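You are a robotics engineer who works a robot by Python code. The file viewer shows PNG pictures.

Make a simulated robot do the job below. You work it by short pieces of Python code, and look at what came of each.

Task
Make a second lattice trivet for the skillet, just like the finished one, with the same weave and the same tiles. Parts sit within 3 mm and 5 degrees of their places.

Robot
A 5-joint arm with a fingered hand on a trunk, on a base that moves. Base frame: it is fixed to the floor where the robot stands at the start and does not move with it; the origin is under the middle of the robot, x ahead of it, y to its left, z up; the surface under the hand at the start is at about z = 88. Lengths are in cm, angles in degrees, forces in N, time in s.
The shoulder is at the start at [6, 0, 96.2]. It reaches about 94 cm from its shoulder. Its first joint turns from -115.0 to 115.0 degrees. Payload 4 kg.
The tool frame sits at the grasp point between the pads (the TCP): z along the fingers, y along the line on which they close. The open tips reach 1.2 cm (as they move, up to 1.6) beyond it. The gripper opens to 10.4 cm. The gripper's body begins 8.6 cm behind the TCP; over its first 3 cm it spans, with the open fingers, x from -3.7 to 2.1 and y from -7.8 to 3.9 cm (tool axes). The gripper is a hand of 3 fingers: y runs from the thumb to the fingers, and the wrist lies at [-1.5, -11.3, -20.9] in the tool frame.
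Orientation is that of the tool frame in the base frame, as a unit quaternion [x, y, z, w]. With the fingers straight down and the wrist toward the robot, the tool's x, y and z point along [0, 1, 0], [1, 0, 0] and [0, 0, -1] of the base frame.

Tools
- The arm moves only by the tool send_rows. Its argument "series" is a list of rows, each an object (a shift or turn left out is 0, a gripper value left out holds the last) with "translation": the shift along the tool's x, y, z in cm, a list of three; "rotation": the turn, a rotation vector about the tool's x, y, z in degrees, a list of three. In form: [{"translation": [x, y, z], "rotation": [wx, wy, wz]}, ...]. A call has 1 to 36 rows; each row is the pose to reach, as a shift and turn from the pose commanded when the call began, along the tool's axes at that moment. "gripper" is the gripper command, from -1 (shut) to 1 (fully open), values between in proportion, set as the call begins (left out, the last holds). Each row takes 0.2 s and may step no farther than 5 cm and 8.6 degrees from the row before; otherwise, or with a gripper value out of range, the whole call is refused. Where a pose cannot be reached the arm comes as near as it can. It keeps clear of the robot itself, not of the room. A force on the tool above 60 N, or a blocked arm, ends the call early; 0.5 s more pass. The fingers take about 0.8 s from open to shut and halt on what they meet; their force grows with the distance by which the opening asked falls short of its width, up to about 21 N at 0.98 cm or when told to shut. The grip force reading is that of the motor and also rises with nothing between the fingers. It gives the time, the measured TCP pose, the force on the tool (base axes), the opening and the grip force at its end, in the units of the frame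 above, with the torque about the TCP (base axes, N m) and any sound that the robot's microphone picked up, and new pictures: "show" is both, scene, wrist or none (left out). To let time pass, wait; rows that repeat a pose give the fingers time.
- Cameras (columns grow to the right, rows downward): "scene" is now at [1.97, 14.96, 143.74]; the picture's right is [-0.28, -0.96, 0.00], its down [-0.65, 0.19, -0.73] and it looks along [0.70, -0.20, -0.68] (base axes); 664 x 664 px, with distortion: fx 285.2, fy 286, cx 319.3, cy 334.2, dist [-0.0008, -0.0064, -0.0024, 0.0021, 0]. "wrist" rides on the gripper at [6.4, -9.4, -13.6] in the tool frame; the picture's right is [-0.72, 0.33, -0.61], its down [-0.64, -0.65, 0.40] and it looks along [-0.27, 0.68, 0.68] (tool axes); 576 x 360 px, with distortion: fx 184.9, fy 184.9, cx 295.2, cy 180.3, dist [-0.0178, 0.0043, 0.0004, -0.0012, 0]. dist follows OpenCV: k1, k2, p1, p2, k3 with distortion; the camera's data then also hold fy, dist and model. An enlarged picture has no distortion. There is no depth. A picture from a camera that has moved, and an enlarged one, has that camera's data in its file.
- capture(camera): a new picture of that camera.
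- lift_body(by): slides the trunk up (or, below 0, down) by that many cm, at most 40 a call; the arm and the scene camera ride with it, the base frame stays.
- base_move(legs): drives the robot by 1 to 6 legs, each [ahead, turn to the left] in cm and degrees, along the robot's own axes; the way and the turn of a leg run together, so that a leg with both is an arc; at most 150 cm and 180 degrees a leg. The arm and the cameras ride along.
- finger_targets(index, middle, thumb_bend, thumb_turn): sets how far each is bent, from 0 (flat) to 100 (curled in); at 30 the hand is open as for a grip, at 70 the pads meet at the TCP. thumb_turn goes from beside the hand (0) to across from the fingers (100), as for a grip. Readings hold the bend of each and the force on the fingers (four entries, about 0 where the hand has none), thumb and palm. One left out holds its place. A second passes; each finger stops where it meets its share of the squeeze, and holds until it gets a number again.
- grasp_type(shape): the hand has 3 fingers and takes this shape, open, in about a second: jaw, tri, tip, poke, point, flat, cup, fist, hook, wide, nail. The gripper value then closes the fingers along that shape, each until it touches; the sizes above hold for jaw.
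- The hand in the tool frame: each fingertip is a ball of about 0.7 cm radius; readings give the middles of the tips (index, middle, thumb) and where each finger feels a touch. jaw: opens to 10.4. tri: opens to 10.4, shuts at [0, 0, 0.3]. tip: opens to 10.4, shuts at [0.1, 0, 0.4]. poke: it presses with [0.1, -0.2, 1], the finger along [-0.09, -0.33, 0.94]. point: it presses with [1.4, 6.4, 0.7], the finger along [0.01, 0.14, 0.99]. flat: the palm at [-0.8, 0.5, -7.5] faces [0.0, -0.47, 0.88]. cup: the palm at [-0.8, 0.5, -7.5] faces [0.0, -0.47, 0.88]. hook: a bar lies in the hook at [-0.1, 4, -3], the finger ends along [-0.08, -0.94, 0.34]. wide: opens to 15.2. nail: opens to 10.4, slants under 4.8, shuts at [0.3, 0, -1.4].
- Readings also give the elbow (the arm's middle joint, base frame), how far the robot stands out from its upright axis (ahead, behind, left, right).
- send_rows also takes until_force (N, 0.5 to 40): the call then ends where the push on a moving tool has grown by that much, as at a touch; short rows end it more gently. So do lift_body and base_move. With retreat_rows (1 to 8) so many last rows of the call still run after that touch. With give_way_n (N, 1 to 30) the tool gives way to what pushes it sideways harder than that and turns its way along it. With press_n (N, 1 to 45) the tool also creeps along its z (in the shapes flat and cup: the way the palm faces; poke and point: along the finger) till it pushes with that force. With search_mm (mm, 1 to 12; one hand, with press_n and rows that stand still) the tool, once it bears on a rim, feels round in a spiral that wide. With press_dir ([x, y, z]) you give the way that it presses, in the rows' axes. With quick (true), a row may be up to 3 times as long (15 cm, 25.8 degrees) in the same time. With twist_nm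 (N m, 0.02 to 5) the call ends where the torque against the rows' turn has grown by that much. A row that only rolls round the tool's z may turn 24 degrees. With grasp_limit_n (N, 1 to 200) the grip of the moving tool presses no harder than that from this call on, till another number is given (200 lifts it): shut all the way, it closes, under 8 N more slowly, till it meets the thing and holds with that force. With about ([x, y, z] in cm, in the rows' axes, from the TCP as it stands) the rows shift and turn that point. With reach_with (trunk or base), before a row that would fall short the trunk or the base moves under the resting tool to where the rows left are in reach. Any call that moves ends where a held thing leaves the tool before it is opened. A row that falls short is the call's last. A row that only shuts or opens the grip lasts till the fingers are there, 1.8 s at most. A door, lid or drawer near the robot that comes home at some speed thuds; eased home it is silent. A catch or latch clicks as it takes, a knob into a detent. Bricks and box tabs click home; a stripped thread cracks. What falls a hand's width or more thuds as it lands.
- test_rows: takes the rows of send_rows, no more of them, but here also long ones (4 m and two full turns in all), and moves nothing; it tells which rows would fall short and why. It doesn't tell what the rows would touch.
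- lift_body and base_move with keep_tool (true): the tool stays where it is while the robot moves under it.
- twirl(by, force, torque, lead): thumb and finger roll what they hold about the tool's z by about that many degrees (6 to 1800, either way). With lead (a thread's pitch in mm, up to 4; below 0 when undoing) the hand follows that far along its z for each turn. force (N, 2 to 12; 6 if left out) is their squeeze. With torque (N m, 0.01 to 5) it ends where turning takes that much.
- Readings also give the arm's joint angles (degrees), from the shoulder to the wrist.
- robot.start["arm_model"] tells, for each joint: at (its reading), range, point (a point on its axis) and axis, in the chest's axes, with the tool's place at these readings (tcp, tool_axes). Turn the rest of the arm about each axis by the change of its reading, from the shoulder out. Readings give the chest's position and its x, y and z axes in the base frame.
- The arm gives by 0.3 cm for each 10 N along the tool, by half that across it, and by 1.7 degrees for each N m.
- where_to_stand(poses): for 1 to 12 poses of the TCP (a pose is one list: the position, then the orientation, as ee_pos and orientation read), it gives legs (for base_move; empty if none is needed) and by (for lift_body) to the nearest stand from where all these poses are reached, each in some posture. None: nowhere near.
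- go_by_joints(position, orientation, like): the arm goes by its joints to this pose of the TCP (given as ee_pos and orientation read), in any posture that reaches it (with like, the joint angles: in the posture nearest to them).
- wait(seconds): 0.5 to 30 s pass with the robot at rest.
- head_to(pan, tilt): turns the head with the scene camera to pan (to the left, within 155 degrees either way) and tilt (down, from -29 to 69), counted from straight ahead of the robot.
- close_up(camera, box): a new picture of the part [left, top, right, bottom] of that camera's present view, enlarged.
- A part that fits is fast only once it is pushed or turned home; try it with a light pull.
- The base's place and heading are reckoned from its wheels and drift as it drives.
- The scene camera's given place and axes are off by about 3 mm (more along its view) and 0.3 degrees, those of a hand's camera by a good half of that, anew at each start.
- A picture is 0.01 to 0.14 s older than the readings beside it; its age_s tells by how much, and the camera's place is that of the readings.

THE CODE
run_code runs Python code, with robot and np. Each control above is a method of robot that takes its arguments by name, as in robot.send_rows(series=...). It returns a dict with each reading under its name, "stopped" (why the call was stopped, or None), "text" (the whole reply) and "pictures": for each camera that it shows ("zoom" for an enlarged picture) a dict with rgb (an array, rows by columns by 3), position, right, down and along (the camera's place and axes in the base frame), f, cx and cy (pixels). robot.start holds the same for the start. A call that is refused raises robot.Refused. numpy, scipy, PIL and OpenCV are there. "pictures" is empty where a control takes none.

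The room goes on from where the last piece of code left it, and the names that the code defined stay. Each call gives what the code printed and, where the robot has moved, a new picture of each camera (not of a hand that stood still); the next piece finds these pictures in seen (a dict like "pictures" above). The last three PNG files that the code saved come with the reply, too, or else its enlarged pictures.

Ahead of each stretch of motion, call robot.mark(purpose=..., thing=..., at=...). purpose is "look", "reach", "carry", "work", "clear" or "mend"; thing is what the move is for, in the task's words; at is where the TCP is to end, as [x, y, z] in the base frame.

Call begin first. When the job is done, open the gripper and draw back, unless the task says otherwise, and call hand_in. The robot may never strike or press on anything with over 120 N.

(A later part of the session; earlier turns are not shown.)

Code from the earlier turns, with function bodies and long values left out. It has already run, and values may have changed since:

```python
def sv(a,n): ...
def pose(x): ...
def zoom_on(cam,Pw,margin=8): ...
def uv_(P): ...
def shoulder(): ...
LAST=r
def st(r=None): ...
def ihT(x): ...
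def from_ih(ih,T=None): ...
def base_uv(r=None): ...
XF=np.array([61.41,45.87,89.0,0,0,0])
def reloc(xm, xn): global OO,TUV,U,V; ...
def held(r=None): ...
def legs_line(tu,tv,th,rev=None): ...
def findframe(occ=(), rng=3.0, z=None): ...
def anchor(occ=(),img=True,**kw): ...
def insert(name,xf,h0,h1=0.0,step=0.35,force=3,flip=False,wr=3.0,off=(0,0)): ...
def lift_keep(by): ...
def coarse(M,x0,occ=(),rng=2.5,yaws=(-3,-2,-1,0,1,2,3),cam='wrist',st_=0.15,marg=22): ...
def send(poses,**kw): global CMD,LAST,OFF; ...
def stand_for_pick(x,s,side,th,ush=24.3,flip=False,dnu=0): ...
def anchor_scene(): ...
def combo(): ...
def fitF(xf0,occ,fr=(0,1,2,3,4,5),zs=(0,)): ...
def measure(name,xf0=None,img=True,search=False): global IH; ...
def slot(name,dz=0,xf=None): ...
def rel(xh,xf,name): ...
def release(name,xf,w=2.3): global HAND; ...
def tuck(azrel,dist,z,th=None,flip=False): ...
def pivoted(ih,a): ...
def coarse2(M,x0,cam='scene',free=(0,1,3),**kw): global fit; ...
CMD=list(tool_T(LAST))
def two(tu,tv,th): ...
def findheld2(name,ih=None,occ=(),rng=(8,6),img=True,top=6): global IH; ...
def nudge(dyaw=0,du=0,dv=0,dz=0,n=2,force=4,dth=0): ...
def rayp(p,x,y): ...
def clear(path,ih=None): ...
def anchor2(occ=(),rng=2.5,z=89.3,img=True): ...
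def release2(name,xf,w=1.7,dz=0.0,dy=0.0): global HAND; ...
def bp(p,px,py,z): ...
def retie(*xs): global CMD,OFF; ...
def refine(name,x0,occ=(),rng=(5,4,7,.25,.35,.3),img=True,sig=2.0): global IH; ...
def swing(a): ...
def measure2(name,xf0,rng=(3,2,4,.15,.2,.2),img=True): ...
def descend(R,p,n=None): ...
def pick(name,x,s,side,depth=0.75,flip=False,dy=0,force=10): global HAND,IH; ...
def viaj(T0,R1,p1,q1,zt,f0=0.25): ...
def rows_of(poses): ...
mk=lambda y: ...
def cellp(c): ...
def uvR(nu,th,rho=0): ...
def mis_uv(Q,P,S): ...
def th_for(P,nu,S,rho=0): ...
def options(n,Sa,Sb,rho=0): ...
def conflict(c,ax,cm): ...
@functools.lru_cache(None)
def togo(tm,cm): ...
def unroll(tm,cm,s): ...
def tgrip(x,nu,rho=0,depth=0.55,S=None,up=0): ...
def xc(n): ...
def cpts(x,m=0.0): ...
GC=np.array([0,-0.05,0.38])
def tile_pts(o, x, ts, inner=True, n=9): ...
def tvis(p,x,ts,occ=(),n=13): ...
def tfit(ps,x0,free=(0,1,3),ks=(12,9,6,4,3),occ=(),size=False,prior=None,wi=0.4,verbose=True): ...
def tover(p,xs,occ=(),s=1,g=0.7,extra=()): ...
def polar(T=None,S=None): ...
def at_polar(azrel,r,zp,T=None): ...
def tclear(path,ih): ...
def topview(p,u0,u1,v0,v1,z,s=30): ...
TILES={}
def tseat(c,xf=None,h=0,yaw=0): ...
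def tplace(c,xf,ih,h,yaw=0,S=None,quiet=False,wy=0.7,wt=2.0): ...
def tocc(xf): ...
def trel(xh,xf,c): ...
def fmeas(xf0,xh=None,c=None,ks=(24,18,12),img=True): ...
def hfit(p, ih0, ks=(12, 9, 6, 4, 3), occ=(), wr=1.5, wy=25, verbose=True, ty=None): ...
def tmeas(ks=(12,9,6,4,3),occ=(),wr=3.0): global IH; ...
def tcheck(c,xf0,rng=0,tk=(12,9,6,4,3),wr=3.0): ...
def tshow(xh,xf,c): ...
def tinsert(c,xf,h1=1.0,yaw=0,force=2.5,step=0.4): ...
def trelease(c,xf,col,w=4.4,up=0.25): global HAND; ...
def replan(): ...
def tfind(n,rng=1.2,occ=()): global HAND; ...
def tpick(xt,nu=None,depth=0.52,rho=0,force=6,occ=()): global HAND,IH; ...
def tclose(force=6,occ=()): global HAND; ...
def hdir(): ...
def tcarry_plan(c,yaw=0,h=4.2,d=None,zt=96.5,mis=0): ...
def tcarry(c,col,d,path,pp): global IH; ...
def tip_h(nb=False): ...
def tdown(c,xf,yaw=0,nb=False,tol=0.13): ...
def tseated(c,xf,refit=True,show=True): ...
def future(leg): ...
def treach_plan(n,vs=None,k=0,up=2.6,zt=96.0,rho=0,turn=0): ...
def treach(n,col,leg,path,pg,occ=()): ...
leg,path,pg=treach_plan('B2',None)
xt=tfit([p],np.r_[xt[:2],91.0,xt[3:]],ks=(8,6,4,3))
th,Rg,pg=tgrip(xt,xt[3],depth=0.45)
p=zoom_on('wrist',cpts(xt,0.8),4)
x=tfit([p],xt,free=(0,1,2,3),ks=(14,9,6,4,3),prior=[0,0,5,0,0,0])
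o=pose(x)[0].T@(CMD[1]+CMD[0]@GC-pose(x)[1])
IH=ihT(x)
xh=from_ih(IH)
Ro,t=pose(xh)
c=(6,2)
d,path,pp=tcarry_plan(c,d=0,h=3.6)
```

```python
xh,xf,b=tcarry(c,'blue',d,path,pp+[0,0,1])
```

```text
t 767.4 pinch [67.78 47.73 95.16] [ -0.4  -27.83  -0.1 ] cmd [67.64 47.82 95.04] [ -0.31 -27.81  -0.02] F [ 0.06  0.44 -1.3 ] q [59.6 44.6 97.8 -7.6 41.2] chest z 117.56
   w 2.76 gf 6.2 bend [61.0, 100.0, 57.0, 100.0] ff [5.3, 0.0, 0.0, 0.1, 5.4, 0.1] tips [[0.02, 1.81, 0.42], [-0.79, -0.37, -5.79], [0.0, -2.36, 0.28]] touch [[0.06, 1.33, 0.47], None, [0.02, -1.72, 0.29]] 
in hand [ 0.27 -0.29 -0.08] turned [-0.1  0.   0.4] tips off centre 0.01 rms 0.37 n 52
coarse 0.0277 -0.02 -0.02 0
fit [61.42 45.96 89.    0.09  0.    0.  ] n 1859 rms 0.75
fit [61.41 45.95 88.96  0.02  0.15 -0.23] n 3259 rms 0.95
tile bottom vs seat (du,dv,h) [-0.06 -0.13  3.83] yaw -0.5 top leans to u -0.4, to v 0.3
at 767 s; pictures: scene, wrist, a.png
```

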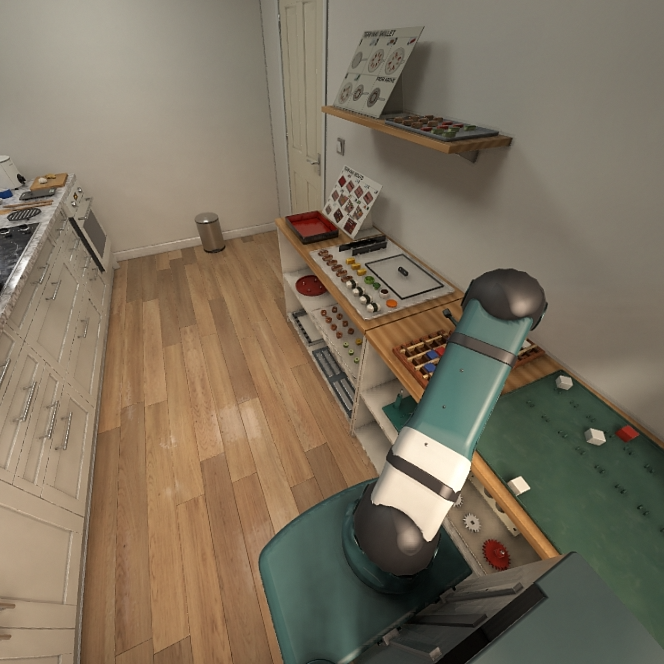

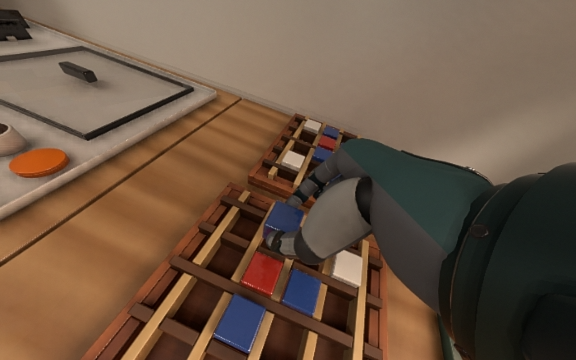

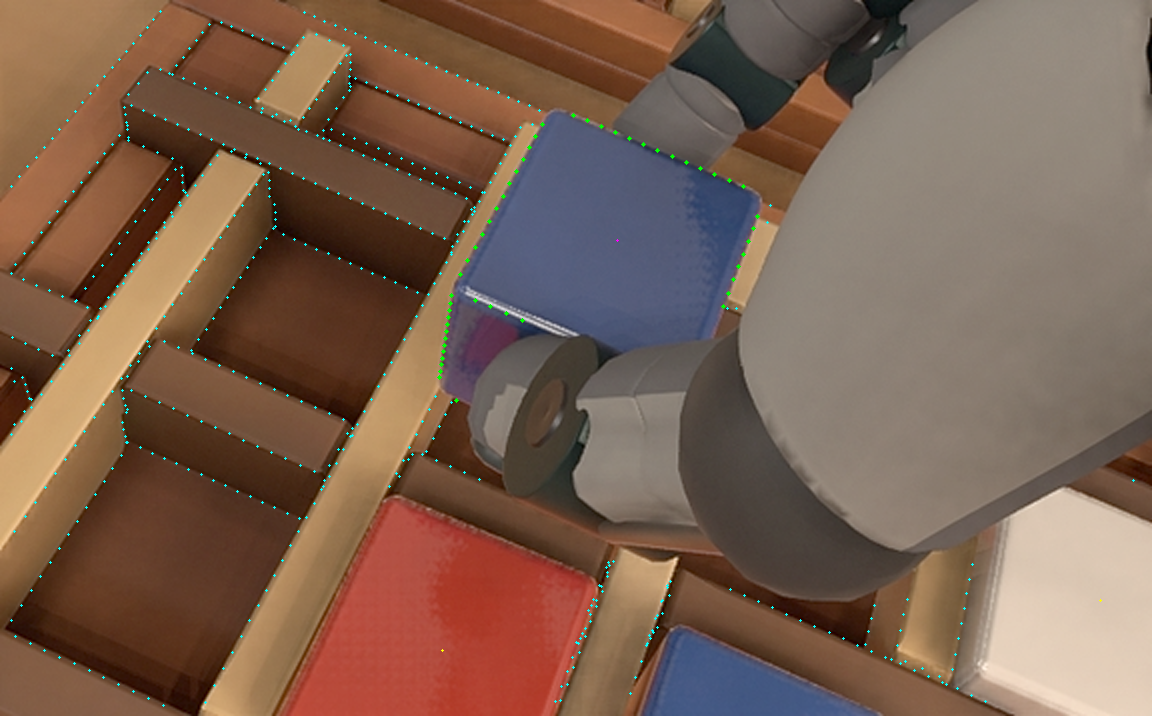

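```python
Rp,pp=tplace(c,xf,IH,2.25); r=send(descend(Rp,pp),until_force=3)
xh,xf,b=tcheck(c,xf); print(tip_h(True))
if not r['stopped'] and max(abs(b[0]),abs(b[1]))<0.3:
    r=tinsert(c,xf,tip_h(True)-0.05,step=0.3,force=2.0); xh,xf,b=tcheck(c,xf,wr=1.0)
```

```text
misfit 1.14 -> yaw, pitch, roll [-0.1 -0.4 -0.6] hand [  0.1 -27.4  -0. ]
in hand [ 0.28 -0.29 -0.1 ] turned [0.1 0.3 0. ] tips off centre 0.02 rms 0.44 n 52
fit [61.46 45.91 88.99 -0.02 -0.01 -0.  ] n 2772 rms 0.95
tile bottom vs seat (du,dv,h) [-0.05  0.07  2.22] yaw -0.0 top leans to u -0.1, to v 0.6
1.464148733980673
misfit 0.96 -> yaw, pitch, roll [-0.1 -0.3 -0.5] hand [  0.1 -27.5  -0.2]
t 769.8 pinch [67.7  47.79 92.71] [  0.03 -27.26   0.2 ] cmd [67.74 47.89 92.65] [  0.06 -27.5   -0.2 ] F [-0.07  0.51 -0.5 ] q [59.5 47.6 96.7 -9.1 40.7] chest z 117.56
   w 2.76 gf 5.9 bend [61.0, 100.0, 57.0, 100.0] ff [5.3, 0.0, 0.0, 0.1, 5.4, 0.1] tips [[0.02, 1.81, 0.42], [-0.79, -0.37, -5.79], [0.0, -2.36, 0.28]] touch [[-0.08, 1.24, 0.42], None, [0.03, -1.68, 0.37]] 
in hand [ 0.28 -0.31 -0.13] turned [0.2 1.5 0.1] tips off centre 0.03 rms 0.53 n 51
fit [61.53 45.93 88.9  -0.01 -0.1   0.08] n 2574 rms 1.01
tile bottom vs seat (du,dv,h) [-0.08  0.04  1.52] yaw -0.1 top leans to u 0.0, to v -0.9
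at 770 s; pictures: scene, wrist, a.png
```

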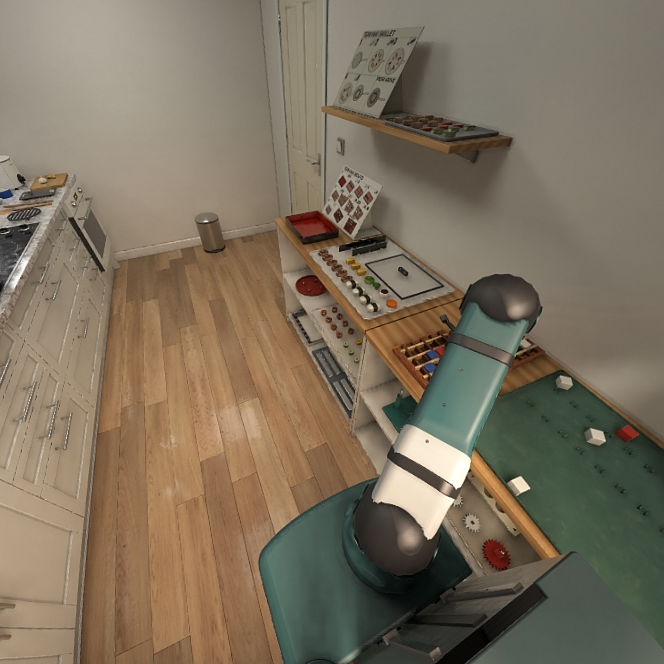

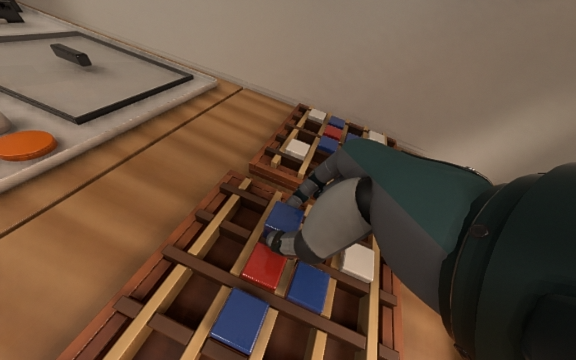

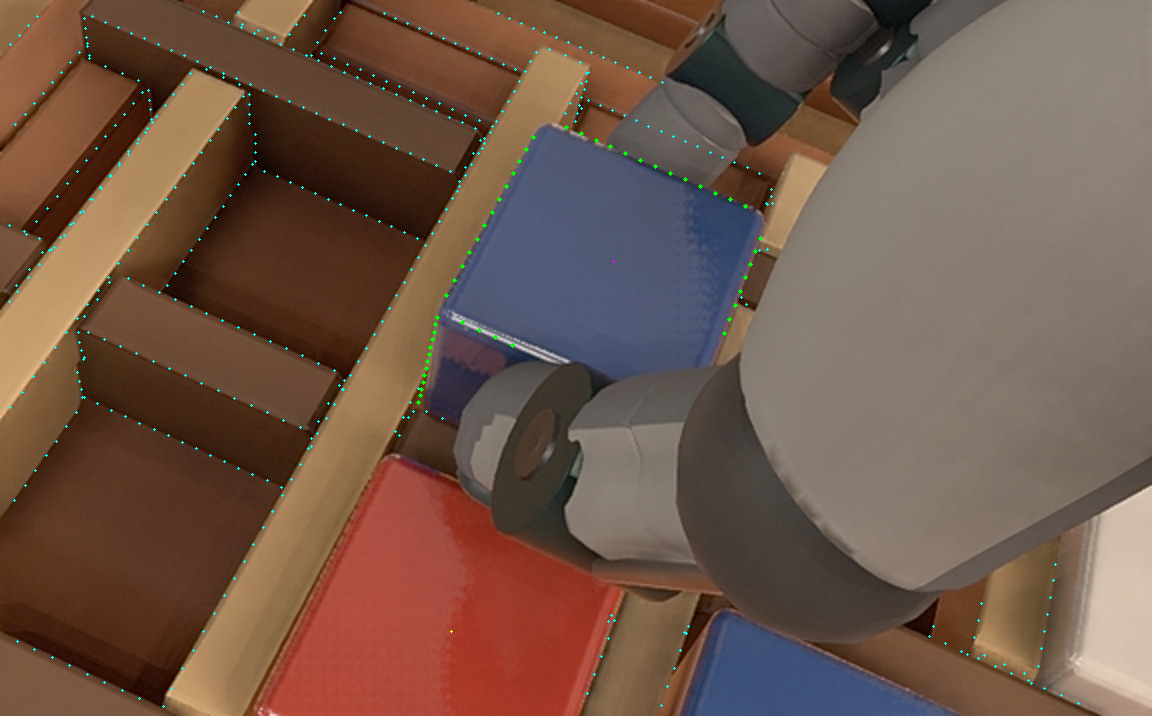

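```python
xf=trelease(c,xf,'blue',w=4.5,up=0.3); TILES[c]='B2'; (xf,)=retie(xf); reloc(xf,XF); XF[2]=xf[2]; print(base_uv(),uv_(shoulder())); replan()
leg,path,pg=treach_plan('R2',None); print(robot.test_rows(series=rows_of(path+[(path[-1][0],path[-1][1]-[0,0,2.6])]))['text'][:200])
```

```text
t 770.7 pinch [67.84 47.82 92.91] [  0.03 -27.26   0.2 ] cmd [67.74 47.89 92.95] [  0.06 -27.5   -0.2 ] F [0.38 0.13 0.8 ] q [59.5 47.3 96.7 -8.8 40.7] chest z 117.56
   w 4.25 gf 0.1 bend [53.0, 98.0, 55.0, 100.0] ff [0.0, 0.0, 0.0, 0.0, 0.0, 0.1] tips [[0.0, 2.77, 0.47], [-0.81, -0.33, -5.36], [-0.02, -3.07, 0.22]] touch None 
fit [61.5  45.91 88.94 -0.01 -0.1   0.08] n 2668 rms 0.99
tfit [67.53 47.91 91.65 -0.4  -0.1   0.08] n 49 rms 0.70 
tile bottom vs seat (du,dv,h) [ 0.03  0.01 -0.08] yaw -0.4 top leans to u -0.0, to v 0.0
[12.66  3.94 90.96] [ 12.56   9.94 117.57]
R2 (-2, -2) pick at [12. 10.] place at [12. 44.] [-3.8, 0.0, 1.4, -0.1, 67.0, 36.0, -6.0, -2.0] NB
W1 (6, 6) pick at [12. 44.] place at [12. 18.] [-46.6, 0.0, -24.4, 0.2, 67.0, 50.0, -18.0, 29.0] 
W2 (-6, 6) pick at [12. 18.] place at [12. 18.] [-44.3, 0.0, -28.4, -3.2, 54.0, 39.0, -12.0, 35.0] 
W4 (-6, -6) pick at [12. 18.] place at [12. 48.] [-6.0, 0.0, 8.3, 0.8, 30.0, 32.0, -17.0, -12.0] 
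theta 1.7 drive 0.0 to shoulder [ 12.6   9.9 117.6]
0 [67.7 47.7 94.2] [  0. -27.   0.] low 93.1(0) [59. 46. 97. -8. 41.] e0.00 
3 [75.1 41.4 96. ] [ -1. -21.  -1.] low 94.9(1) [67. 48. 87.  1. 32.] e0.00 
6 [83.2 30.8 96. ] [ -2. -13.  -2.] low 94.8(1) [77. 55. 73. 11. 21.] e0.00 
9 [88.4 18.6 96. ] [-3. -6. -2.] low 94.8(1) [86. 61. 59. 21. 10.] e0.00 
12 [90.6  6.1 95.1] [-3.  0. -0.] low 93.9(0) [95. 68. 47. 28. -1.] e0.00 
14 [90.7  3.7 93.5] [-3.  2.  0.] low 92.3(0) [97. 70. 44. 29. -3.] e0.00 
rows 15 worst ik 0.00
every row is in reach
fingertips at the last pose, as now bent (base frame): [[88.3, -24.9, 90.4], [85.1, -24.3, 96.2], [82.8, -22.7, 90.4]]
at 771 s; pictures: scene, wrist, a.png
```

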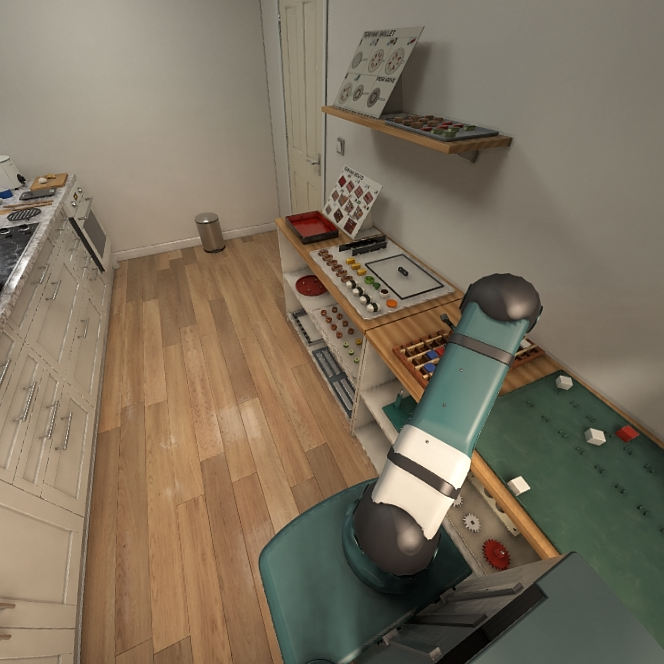

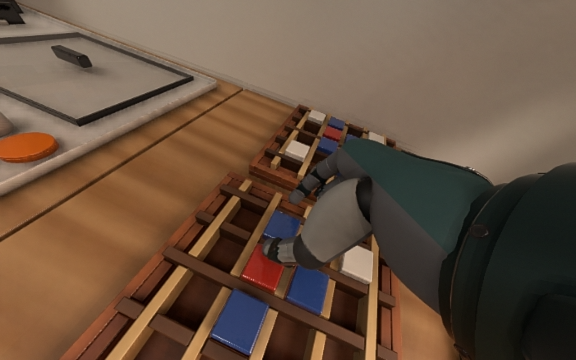

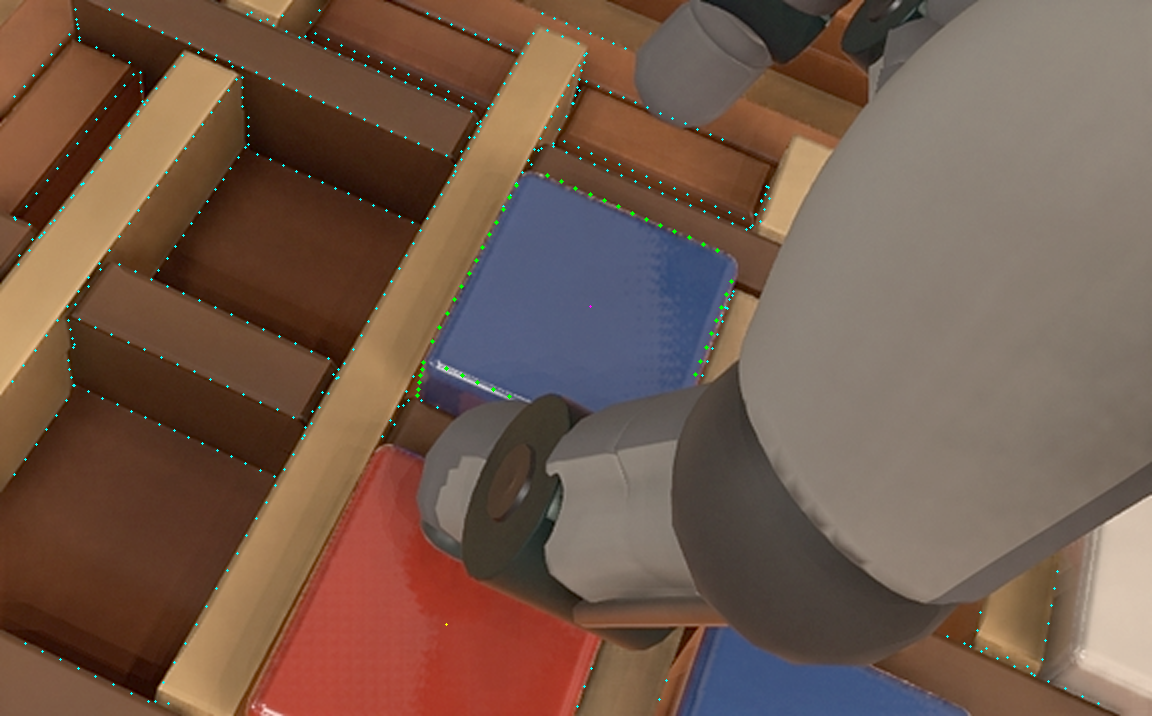

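```python
leg,path,pg=treach_plan('R2',None,rho=-1.5)
xt=treach('R2','red',leg,path,pg)
```

```text
theta 1.7 drive 0.0 to shoulder [ 12.6   9.9 117.6]
0 [67.7 47.7 94.2] [  0. -27.   0.] low 93.1(0) [59. 46. 97. -8. 41.] e0.00 
3 [75.  41.3 96. ] [ -1. -21.  -2.] low 94.9(1) [67. 48. 87.  1. 32.] e0.00 
6 [83.  30.7 96. ] [ -2. -14.  -3.] low 94.8(1) [77. 54. 74. 10. 21.] e0.00 
9 [88.3 18.5 96. ] [-3. -6. -3.] low 94.8(1) [86. 60. 62. 18. 10.] e0.00 
12 [90.5  6.1 95.1] [-3.  1. -2.] low 93.9(1) [95. 66. 50. 25. -1.] e0.00 
14 [90.7  3.7 93.5] [-3.  2. -1.] low 92.3(1) [97. 69. 47. 25. -3.] e0.00 
rows 15 worst ik 0.00
t 774.1 pinch [90.82  3.65 92.99] [-3.24  1.66 -1.65] cmd [90.69  3.66 93.11] [-3.35  1.73 -1.5 ] F [ 0.07 -0.82 -0.2 ] q [96.5 69.2 46.6 25.6 -2.8] chest z 117.56
   w 4.51 gf 0.1 bend [52.0, 93.0, 51.0, 100.0] ff [0.0, 0.1, 0.1, 0.0, 0.0, 0.0] tips [[0.01, 2.85, 0.4], [-0.89, -0.27, -4.77], [-0.02, -3.07, 0.22]] touch None 
tfit [90.51  3.46 91.24 -3.64  0.    0.  ] n 95 rms 0.44 
   score 0.182, off the survey by [-0.13 -0.2   0.26 -0.29]
at 774 s; pictures: scene, wrist, a.png
```

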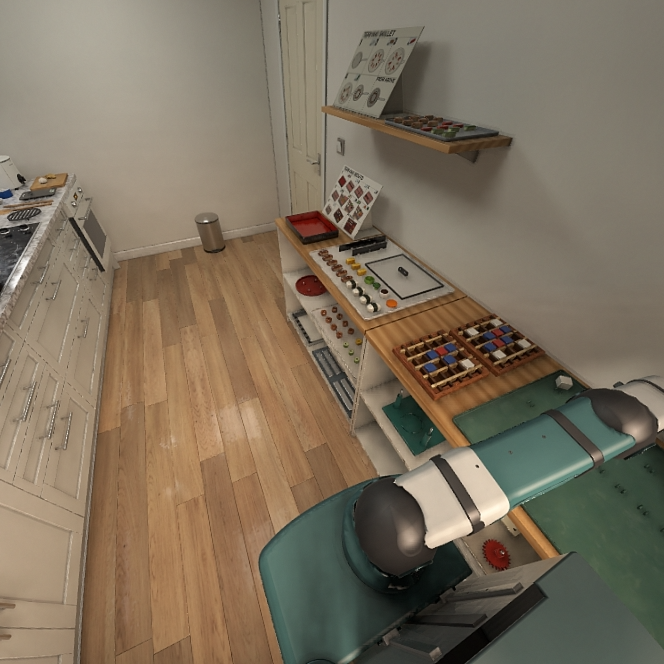

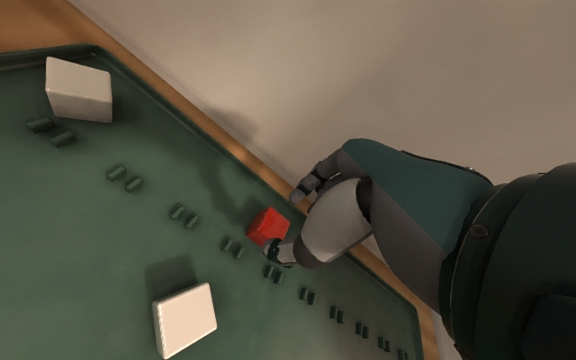

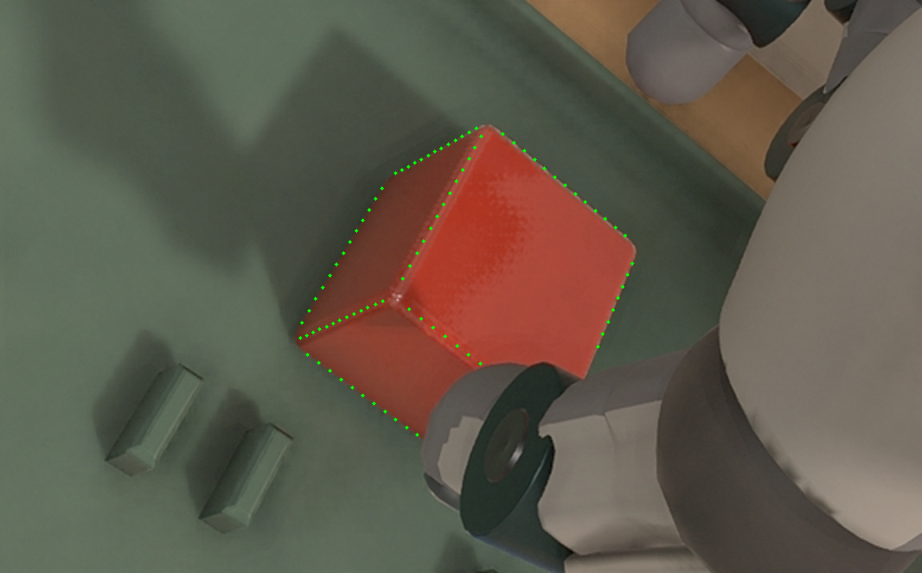

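```python
th,Rg,pg=tgrip(xt,xt[3],rho=-1.5,depth=0.47); r=send(descend(Rg,pg),until_force=3); st()
p=zoom_on('wrist',cpts(xt,0.8),4); x=tfit([p],xt,free=(0,1,2,3),ks=(14,9,6,4,3),prior=[0,0,5,0,0,0])
o=pose(x)[0].T@(CMD[1]+CMD[0]@GC-pose(x)[1]); print(o.round(2)); sv(tover(p,[x],s=1.6),'a.png')
def tipsdepth():
    Ro,t=pose(from_ih(IH)); print('tips from the top centre',[(Ro.T@(CMD[1]+CMD[0]@np.array(LAST['fingertips'][k])-t)).round(2) for k in(0,2)])
if not r['stopped'] and -0.58<o[2]<-0.34 and abs(o[0])<0.4 and abs(o[1])<0.3:
    IH=ihT(x); ok=tclose(); tipsdepth(); print(ok)
```

```text
t 775.7 pinch [90.7   3.31 90.61] [-3.4   1.78 -1.43] cmd [90.56  3.46 90.8 ] [-3.64  1.63 -1.5 ] F [ 0.16 -0.16 -0.2 ] q [96.7 71.4 46.2 23.8 -2.7] chest z 117.56
   w 4.51 gf 0.0 bend [52.0, 93.0, 51.0, 100.0] ff [0.0, 0.0, 0.0, 0.1, 0.1, 0.0] tips [[0.01, 2.85, 0.4], [-0.89, -0.27, -4.77], [-0.02, -3.07, 0.22]] touch None 
tfit [90.53  3.51 91.17 -3.32  0.    0.  ] n 100 rms 0.48 
[-0.02 -0.05 -0.41]
t 777.0 pinch [90.73  3.27 90.61] [-3.4   1.78 -1.43] cmd [90.56  3.46 90.8 ] [-3.64  1.63 -1.5 ] F [ 0.18 -0.02 -0.12] q [96.7 71.4 46.1 23.9 -2.7] chest z 117.56
   w 2.7 gf 5.9 bend [61.0, 95.0, 58.0, 100.0] ff [4.6, 0.0, 0.1, 0.0, 4.5, 0.1] tips [[-0.06, 1.78, 0.36], [-0.87, -0.24, -4.99], [0.02, -2.27, 0.3]] touch [[0.01, 1.29, 0.4], None, [-0.05, -1.82, 0.34]] 
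in hand [ 0.08 -0.28 -0.04] turned [-1.1  0.  -0.6] tips off centre 0.04 rms 0.44 n 83
[90.27  3.56 91.18 -2.65 -1.07 -0.01]
tips from the top centre [array([ 2.06, -0.18, -0.38]), array([-1.99, -0.03, -0.36])]
True
at 777 s; pictures: scene, wrist, a.png
```

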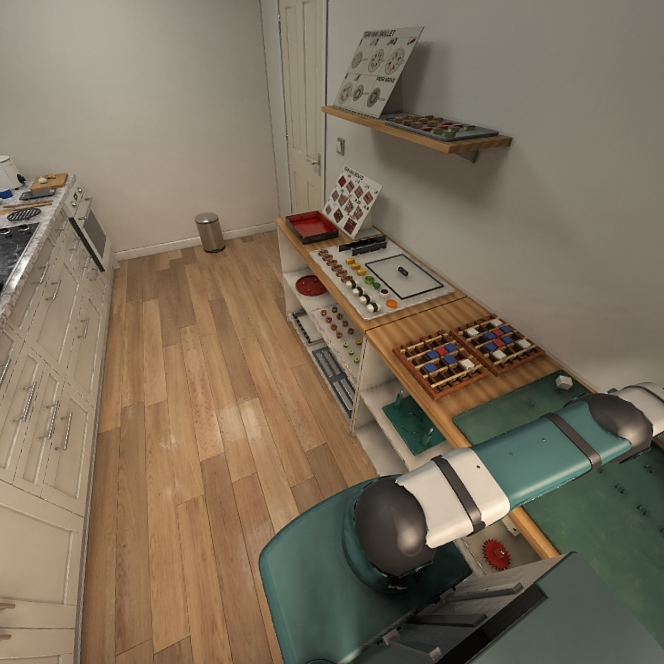

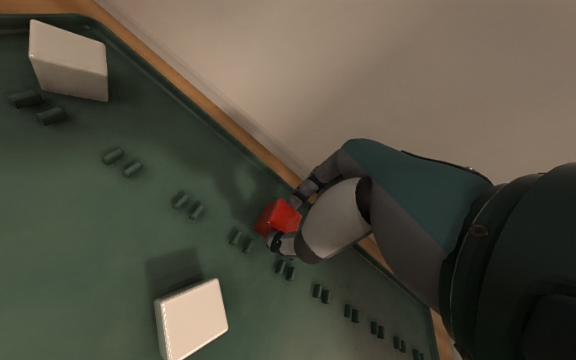

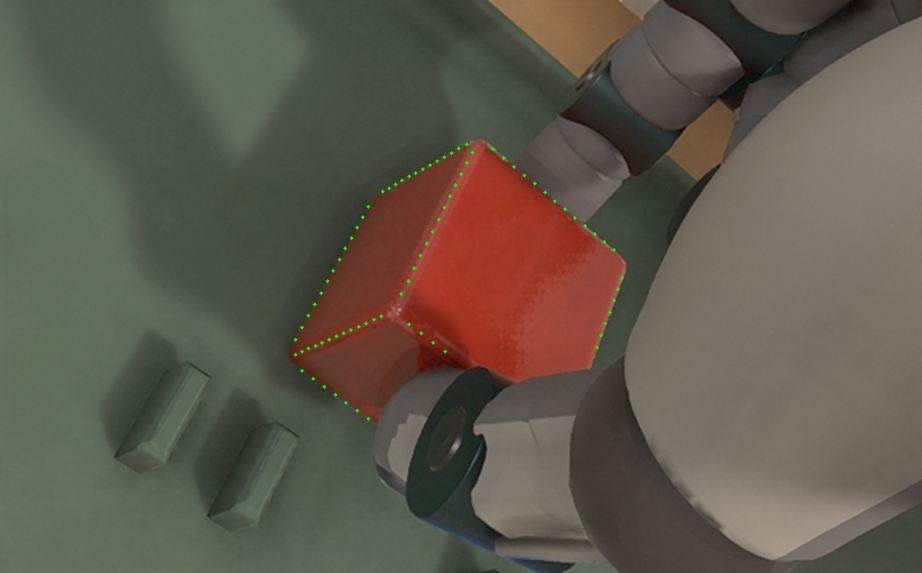

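```python
c=(-2,-2); d,path,pp=tcarry_plan(c,mis=-1.5,h=4.4)
xh,xf,b=tcarry(c,'red',d,path,pp+[0,0,0.5])
```

```text
misfit -1.50 -> yaw, pitch, roll [ 0.1 -0.   0.7] hand [-0.9  0.9 -0.4]
drive 34.2 to shoulder [ 12.   44.1 117.6]
0 [90.5  3.5 91.9] [-4.  2. -2.] low 90.7(1) [97. 70. 47. 24. -3.] e0.00 
2 [88.1  4.4 96.5] [-3.  2. -1.] low 95.3(1) [96. 60. 59. 22. -2.] e0.00 
4 [79.7  6.6 96.5] [-2.  1. -1.] low 95.4(1) [95. 46. 87.  9. -2.] e0.00 
6 [71.1  8.2 96.5] [-2.  1. -1.] low 95.4(1) [ 94.  35. 108.  -0.  -2.] e0.00 
8 [63.2  9.2 96.5] [-1.  1. -1.] low 95.3(0) [ 93.  26. 124.  -8.  -2.] e0.00 
10 [60.3  9.6 96.3] [-1.  1. -0.] low 95.2(0) [ 93.  24. 130. -11.  -1.] e0.00 
rows 11 worst ik 0.00
[89.2 91.4 93.8 93.8 93.8 93.8 93.8 93.8 93.8 93.7 93.6]
drive None 782.4 [22.85, 34.81, 71.6] [12.25 38.41 90.55] 
t 782.4 pinch [59.95 43.71 95.7 ] [-1.19  1.06 -0.52] cmd [59.88 43.59 95.77] [-1.21  1.1  -0.49] F [0.69 0.14 0.1 ] q [ 93.2  23.8 129.9 -11.2  -1.8] chest z 117.56
   w 2.67 gf 6.0 bend [61.0, 100.0, 57.0, 100.0] ff [4.8, 0.0, 0.1, 0.0, 4.9, 0.0] tips [[-0.06, 1.78, 0.36], [-0.98, -0.23, -5.78], [0.13, -2.38, 0.21]] touch [[-0.01, 1.3, 0.39], None, [0.06, -1.72, 0.28]] 
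in hand [ 0.08 -0.3  -0.07] turned [-0.  -0.   0.9] tips off centre 0.01 rms 0.44 n 83
coarse 0.0247 0.03 -0.31 0
fit [61.41 45.54 89.11 -0.11  0.    0.  ] n 2949 rms 0.61
fit [61.42 45.53 89.12 -0.15  0.04 -0.12] n 4283 rms 0.98
tile bottom vs seat (du,dv,h) [0.16 0.18 4.28] yaw -0.9 top leans to u -0.2, to v -0.6
at 782 s; pictures: scene, wrist, a.png
```

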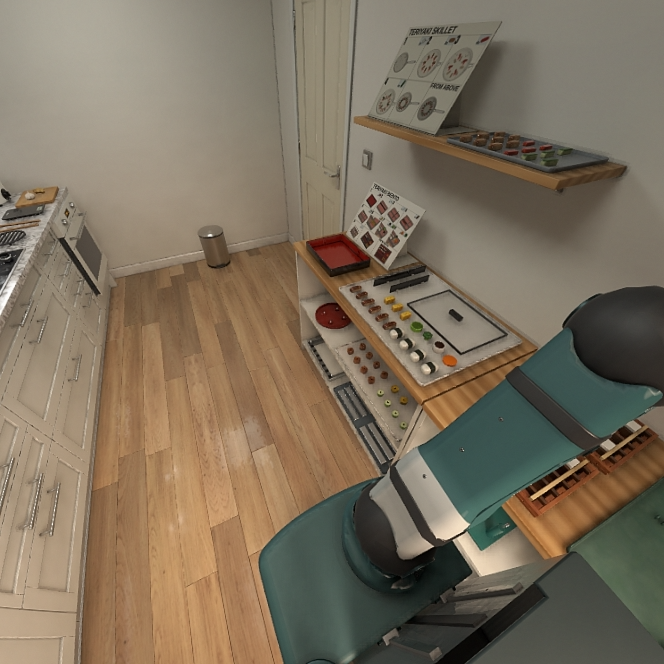

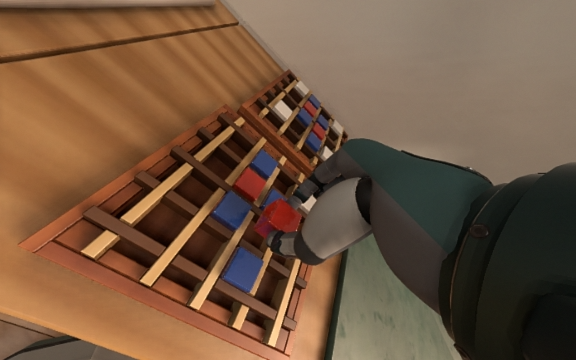

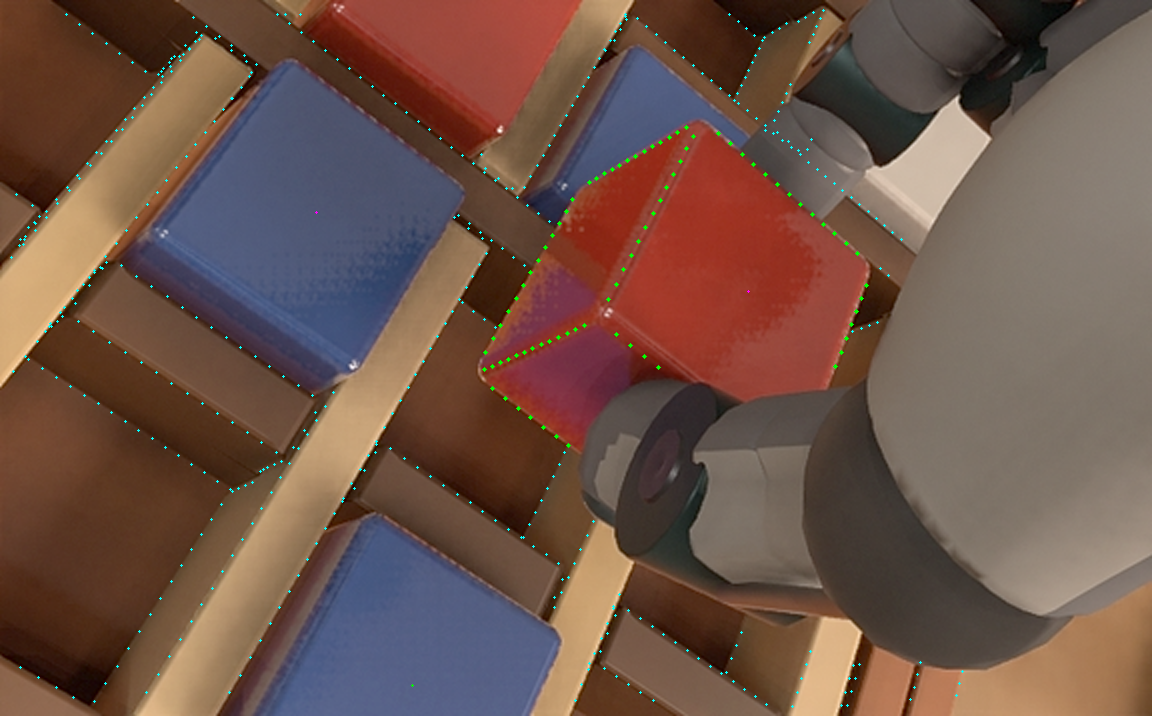

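```python
Rp,pp=tplace(c,xf,IH,2.3); r=send(descend(Rp,pp),until_force=3)
xh,xf,b=tcheck(c,xf); print(tip_h(True))
if not r['stopped'] and max(abs(b[0]),abs(b[1]))<0.35:
    r=tinsert(c,xf,tip_h(True)+0.08,step=0.3,force=2.0); xh,xf,b=tcheck(c,xf,wr=1.0)
```

```text
misfit 0.29 -> yaw, pitch, roll [-0.   0.  -0.1] hand [-0.3  1.9 -0.3]
in hand [ 0.11 -0.31 -0.1 ] turned [ 0.  -0.4 -0.1] tips off centre 0.01 rms 0.40 n 83
fit [61.5  45.55 89.12 -0.11 -0.23 -0.07] n 4410 rms 1.01
tile bottom vs seat (du,dv,h) [-0.07 -0.01  2.34] yaw 0.0 top leans to u 0.3, to v 0.6
1.3194332255999455
misfit 1.06 -> yaw, pitch, roll [-0.   0.  -0.5] hand [-0.4  1.8 -0.6]
t 785.0 pinch [59.74 43.52 92.78] [-0.04  1.96 -0.58] cmd [59.8  43.45 92.85] [-0.38  1.81 -0.57] F [-0.    0.32 -1.2 ] q [ 93.2  28.5 129.7 -15.9  -3.2] chest z 117.56
   w 2.67 gf 5.8 bend [61.0, 100.0, 57.0, 100.0] ff [4.8, 0.0, 0.0, 0.0, 4.9, 0.0] tips [[-0.06, 1.78, 0.36], [-0.98, -0.23, -5.78], [0.13, -2.38, 0.21]] touch [[-0.04, 1.32, 0.4], None, [0.1, -1.7, 0.27]] 
in hand [ 0.14 -0.3  -0.13] turned [ 1.4 -0.5  0.4] tips off centre 0.01 rms 0.47 n 63
fit [61.45 45.51 89.15 -0.3   0.02  0.03] n 3369 rms 0.97
tile bottom vs seat (du,dv,h) [-0.    0.03  1.4 ] yaw -0.3 top leans to u 1.2, to v 1.1
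at 785 s; pictures: scene, wrist, a.png
```

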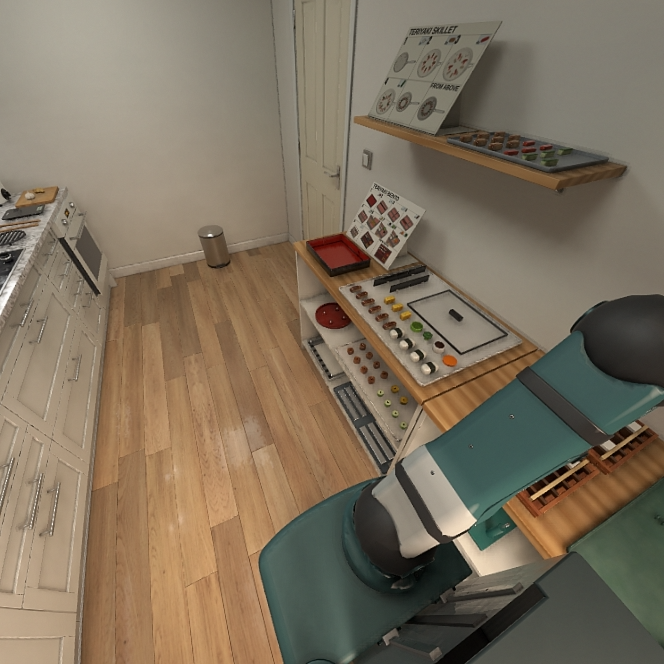

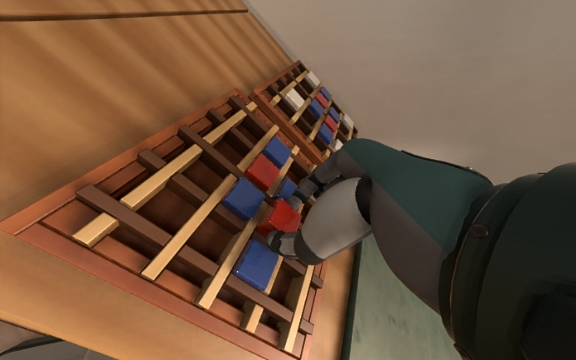

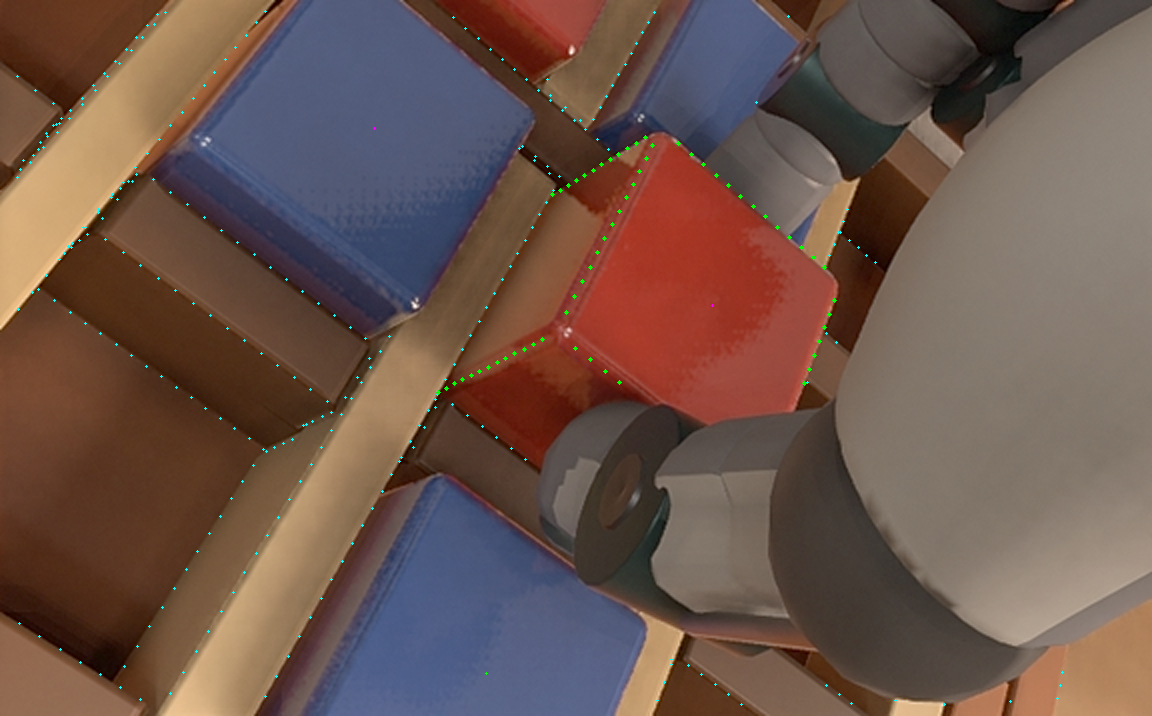

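```python
xf=trelease(c,xf,'red',w=4.5,up=0.35); TILES[c]='R2'; (xf,)=retie(xf); reloc(xf,XF); XF[2]=xf[2]; print(base_uv(),uv_(shoulder())); replan()
leg,path,pg=treach_plan('W1',None); print(robot.test_rows(series=rows_of(path+[(path[-1][0],path[-1][1]-[0,0,2.6])]))['text'][:200])
```

```text
t 785.8 pinch [59.87 43.54 93.23] [-0.04  1.96 -0.58] cmd [59.8  43.45 93.2 ] [-0.38  1.81 -0.57] F [ 0.64 -0.31  0.2 ] q [ 93.2  27.9 129.8 -15.4  -3.2] chest z 117.56
   w 3.99 gf 0.0 bend [54.0, 99.0, 55.0, 100.0] ff [0.1, 0.0, 0.0, 0.0, 0.0, 0.0] tips [[0.0, 2.74, 0.41], [-0.85, -0.37, -5.66], [0.01, -2.92, 0.3]] touch None 
fit [61.41 45.53 89.14 -0.3   0.04  0.01] n 3387 rms 0.98
tfit [59.44 43.56 91.92 -0.58  0.04  0.01] n 59 rms 0.58 
tile bottom vs seat (du,dv,h) [0.04 0.02 0.01] yaw -0.3 top leans to u -0.0, to v -0.0
[12.21 38.69 90.57] [ 12.15  44.69 117.57]
W1 (6, 6) pick at [12. 44.] place at [12. 18.] [-46.6, 0.0, -24.4, 0.2, 67.0, 50.0, -18.0, 29.0] 
W2 (-6, 6) pick at [12. 18.] place at [12. 18.] [-44.3, 0.0, -28.4, -3.2, 54.0, 39.0, -12.0, 35.0] 
W4 (-6, -6) pick at [12. 18.] place at [12. 48.] [-6.0, 0.0, 8.3, 0.8, 30.0, 32.0, -17.0, -12.0] 
theta -22.3 drive 0.0 to shoulder [ 12.2  44.7 117.6]
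0 [59.8 43.8 94.3] [-0.  2. -1.] low 93.1(0) [ 93.  27. 130. -14.  -3.] e0.00 
3 [68.2 41.1 96. ] [-8. -2. -1.] low 94.8(1) [ 96.  33. 114.  -5.   4.] e0.00 
6 [79.4 35.4 96. ] [-21.  -9.  -2.] low 94.8(1) [100.  46.  88.   6.  14.] e0.00 
9 [88.5 26.8 95.9] [-37. -18.  -1.] low 94.8(1) [106.  63.  57.  19.  28.] e0.00 
12 [91.  22.4 93.4] [-45. -22.  -0.] low 92.3(0) [109.  74.  40.  24.  34.] e0.00 
rows 13 worst ik 0.00
every row is in reach
fingertips at the last pose, as now bent (base frame): [[93.2, -8.9, 90.3], [89.1, -7.5, 95.5], [90.6, -3.8, 90.4]]
at 786 s; pictures: scene, wrist, a.png
```

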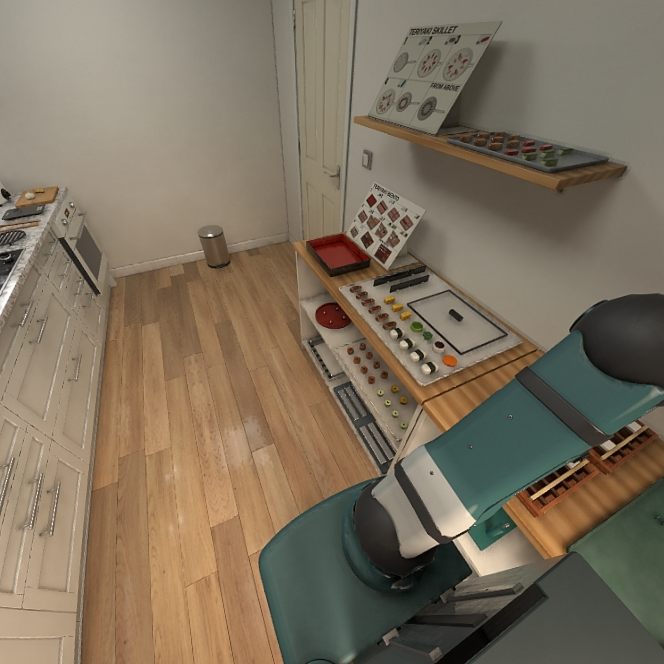

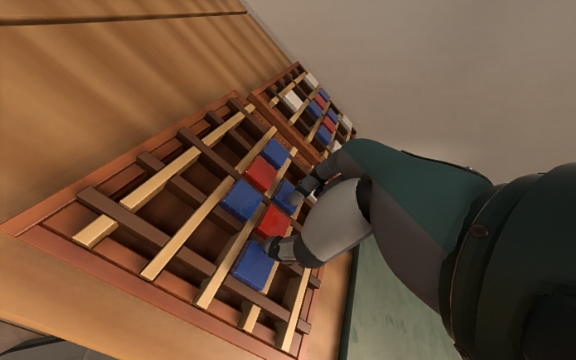

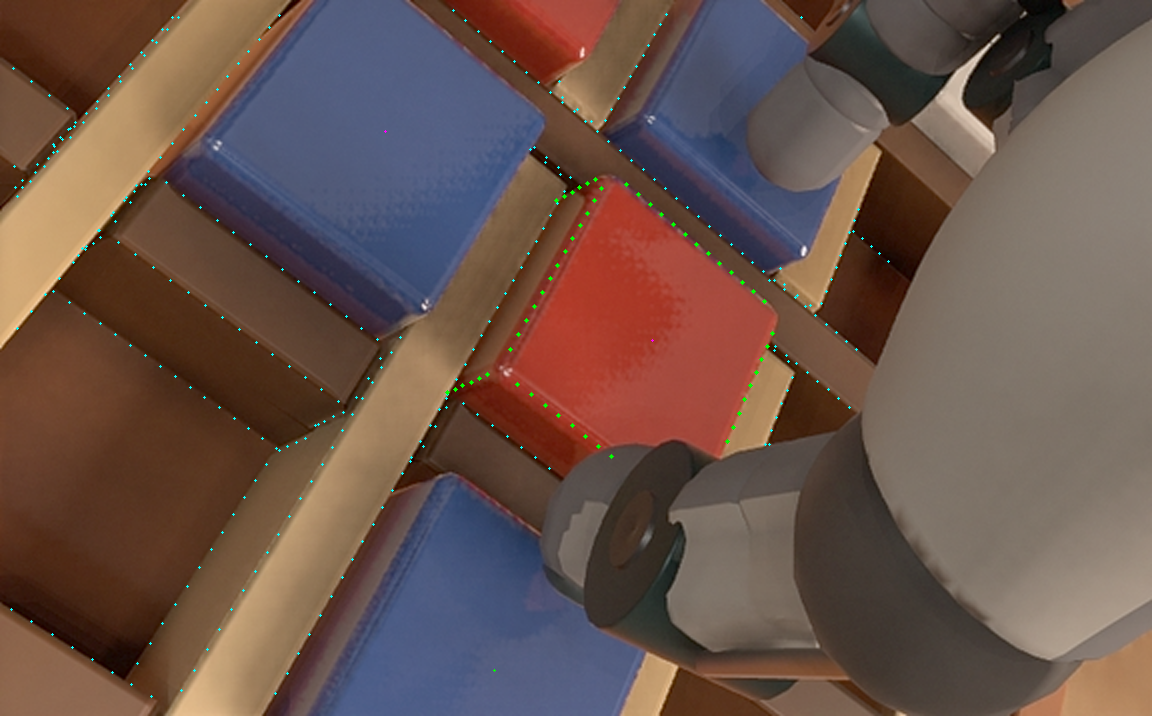

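```python
xt=treach('W1','white',leg,path,pg)
```

```text
t 788.9 pinch [91.06 22.26 92.91] [-44.97 -22.3    0.21] cmd [91.11 22.46 93.11] [-44.79 -22.3   -0.  ] F [ 0.37  1.08 -0.3 ] q [108.7  74.1  40.3  23.4  34.4] chest z 117.56
   w 4.54 gf 0.0 bend [52.0, 93.0, 51.0, 100.0] ff [0.0, 0.0, 0.0, 0.0, 0.1, 0.1] tips [[-0.05, 3.0, 0.43], [-0.94, -0.31, -4.77], [-0.01, -3.09, 0.25]] touch None 
tfit [ 91.23  22.47  91.41 -45.1    0.     0.  ] n 61 rms 0.74 
   score 0.378, off the survey by [ 0.15 -0.04  0.43 -0.31]
at 789 s; pictures: scene, wrist, a.png
```

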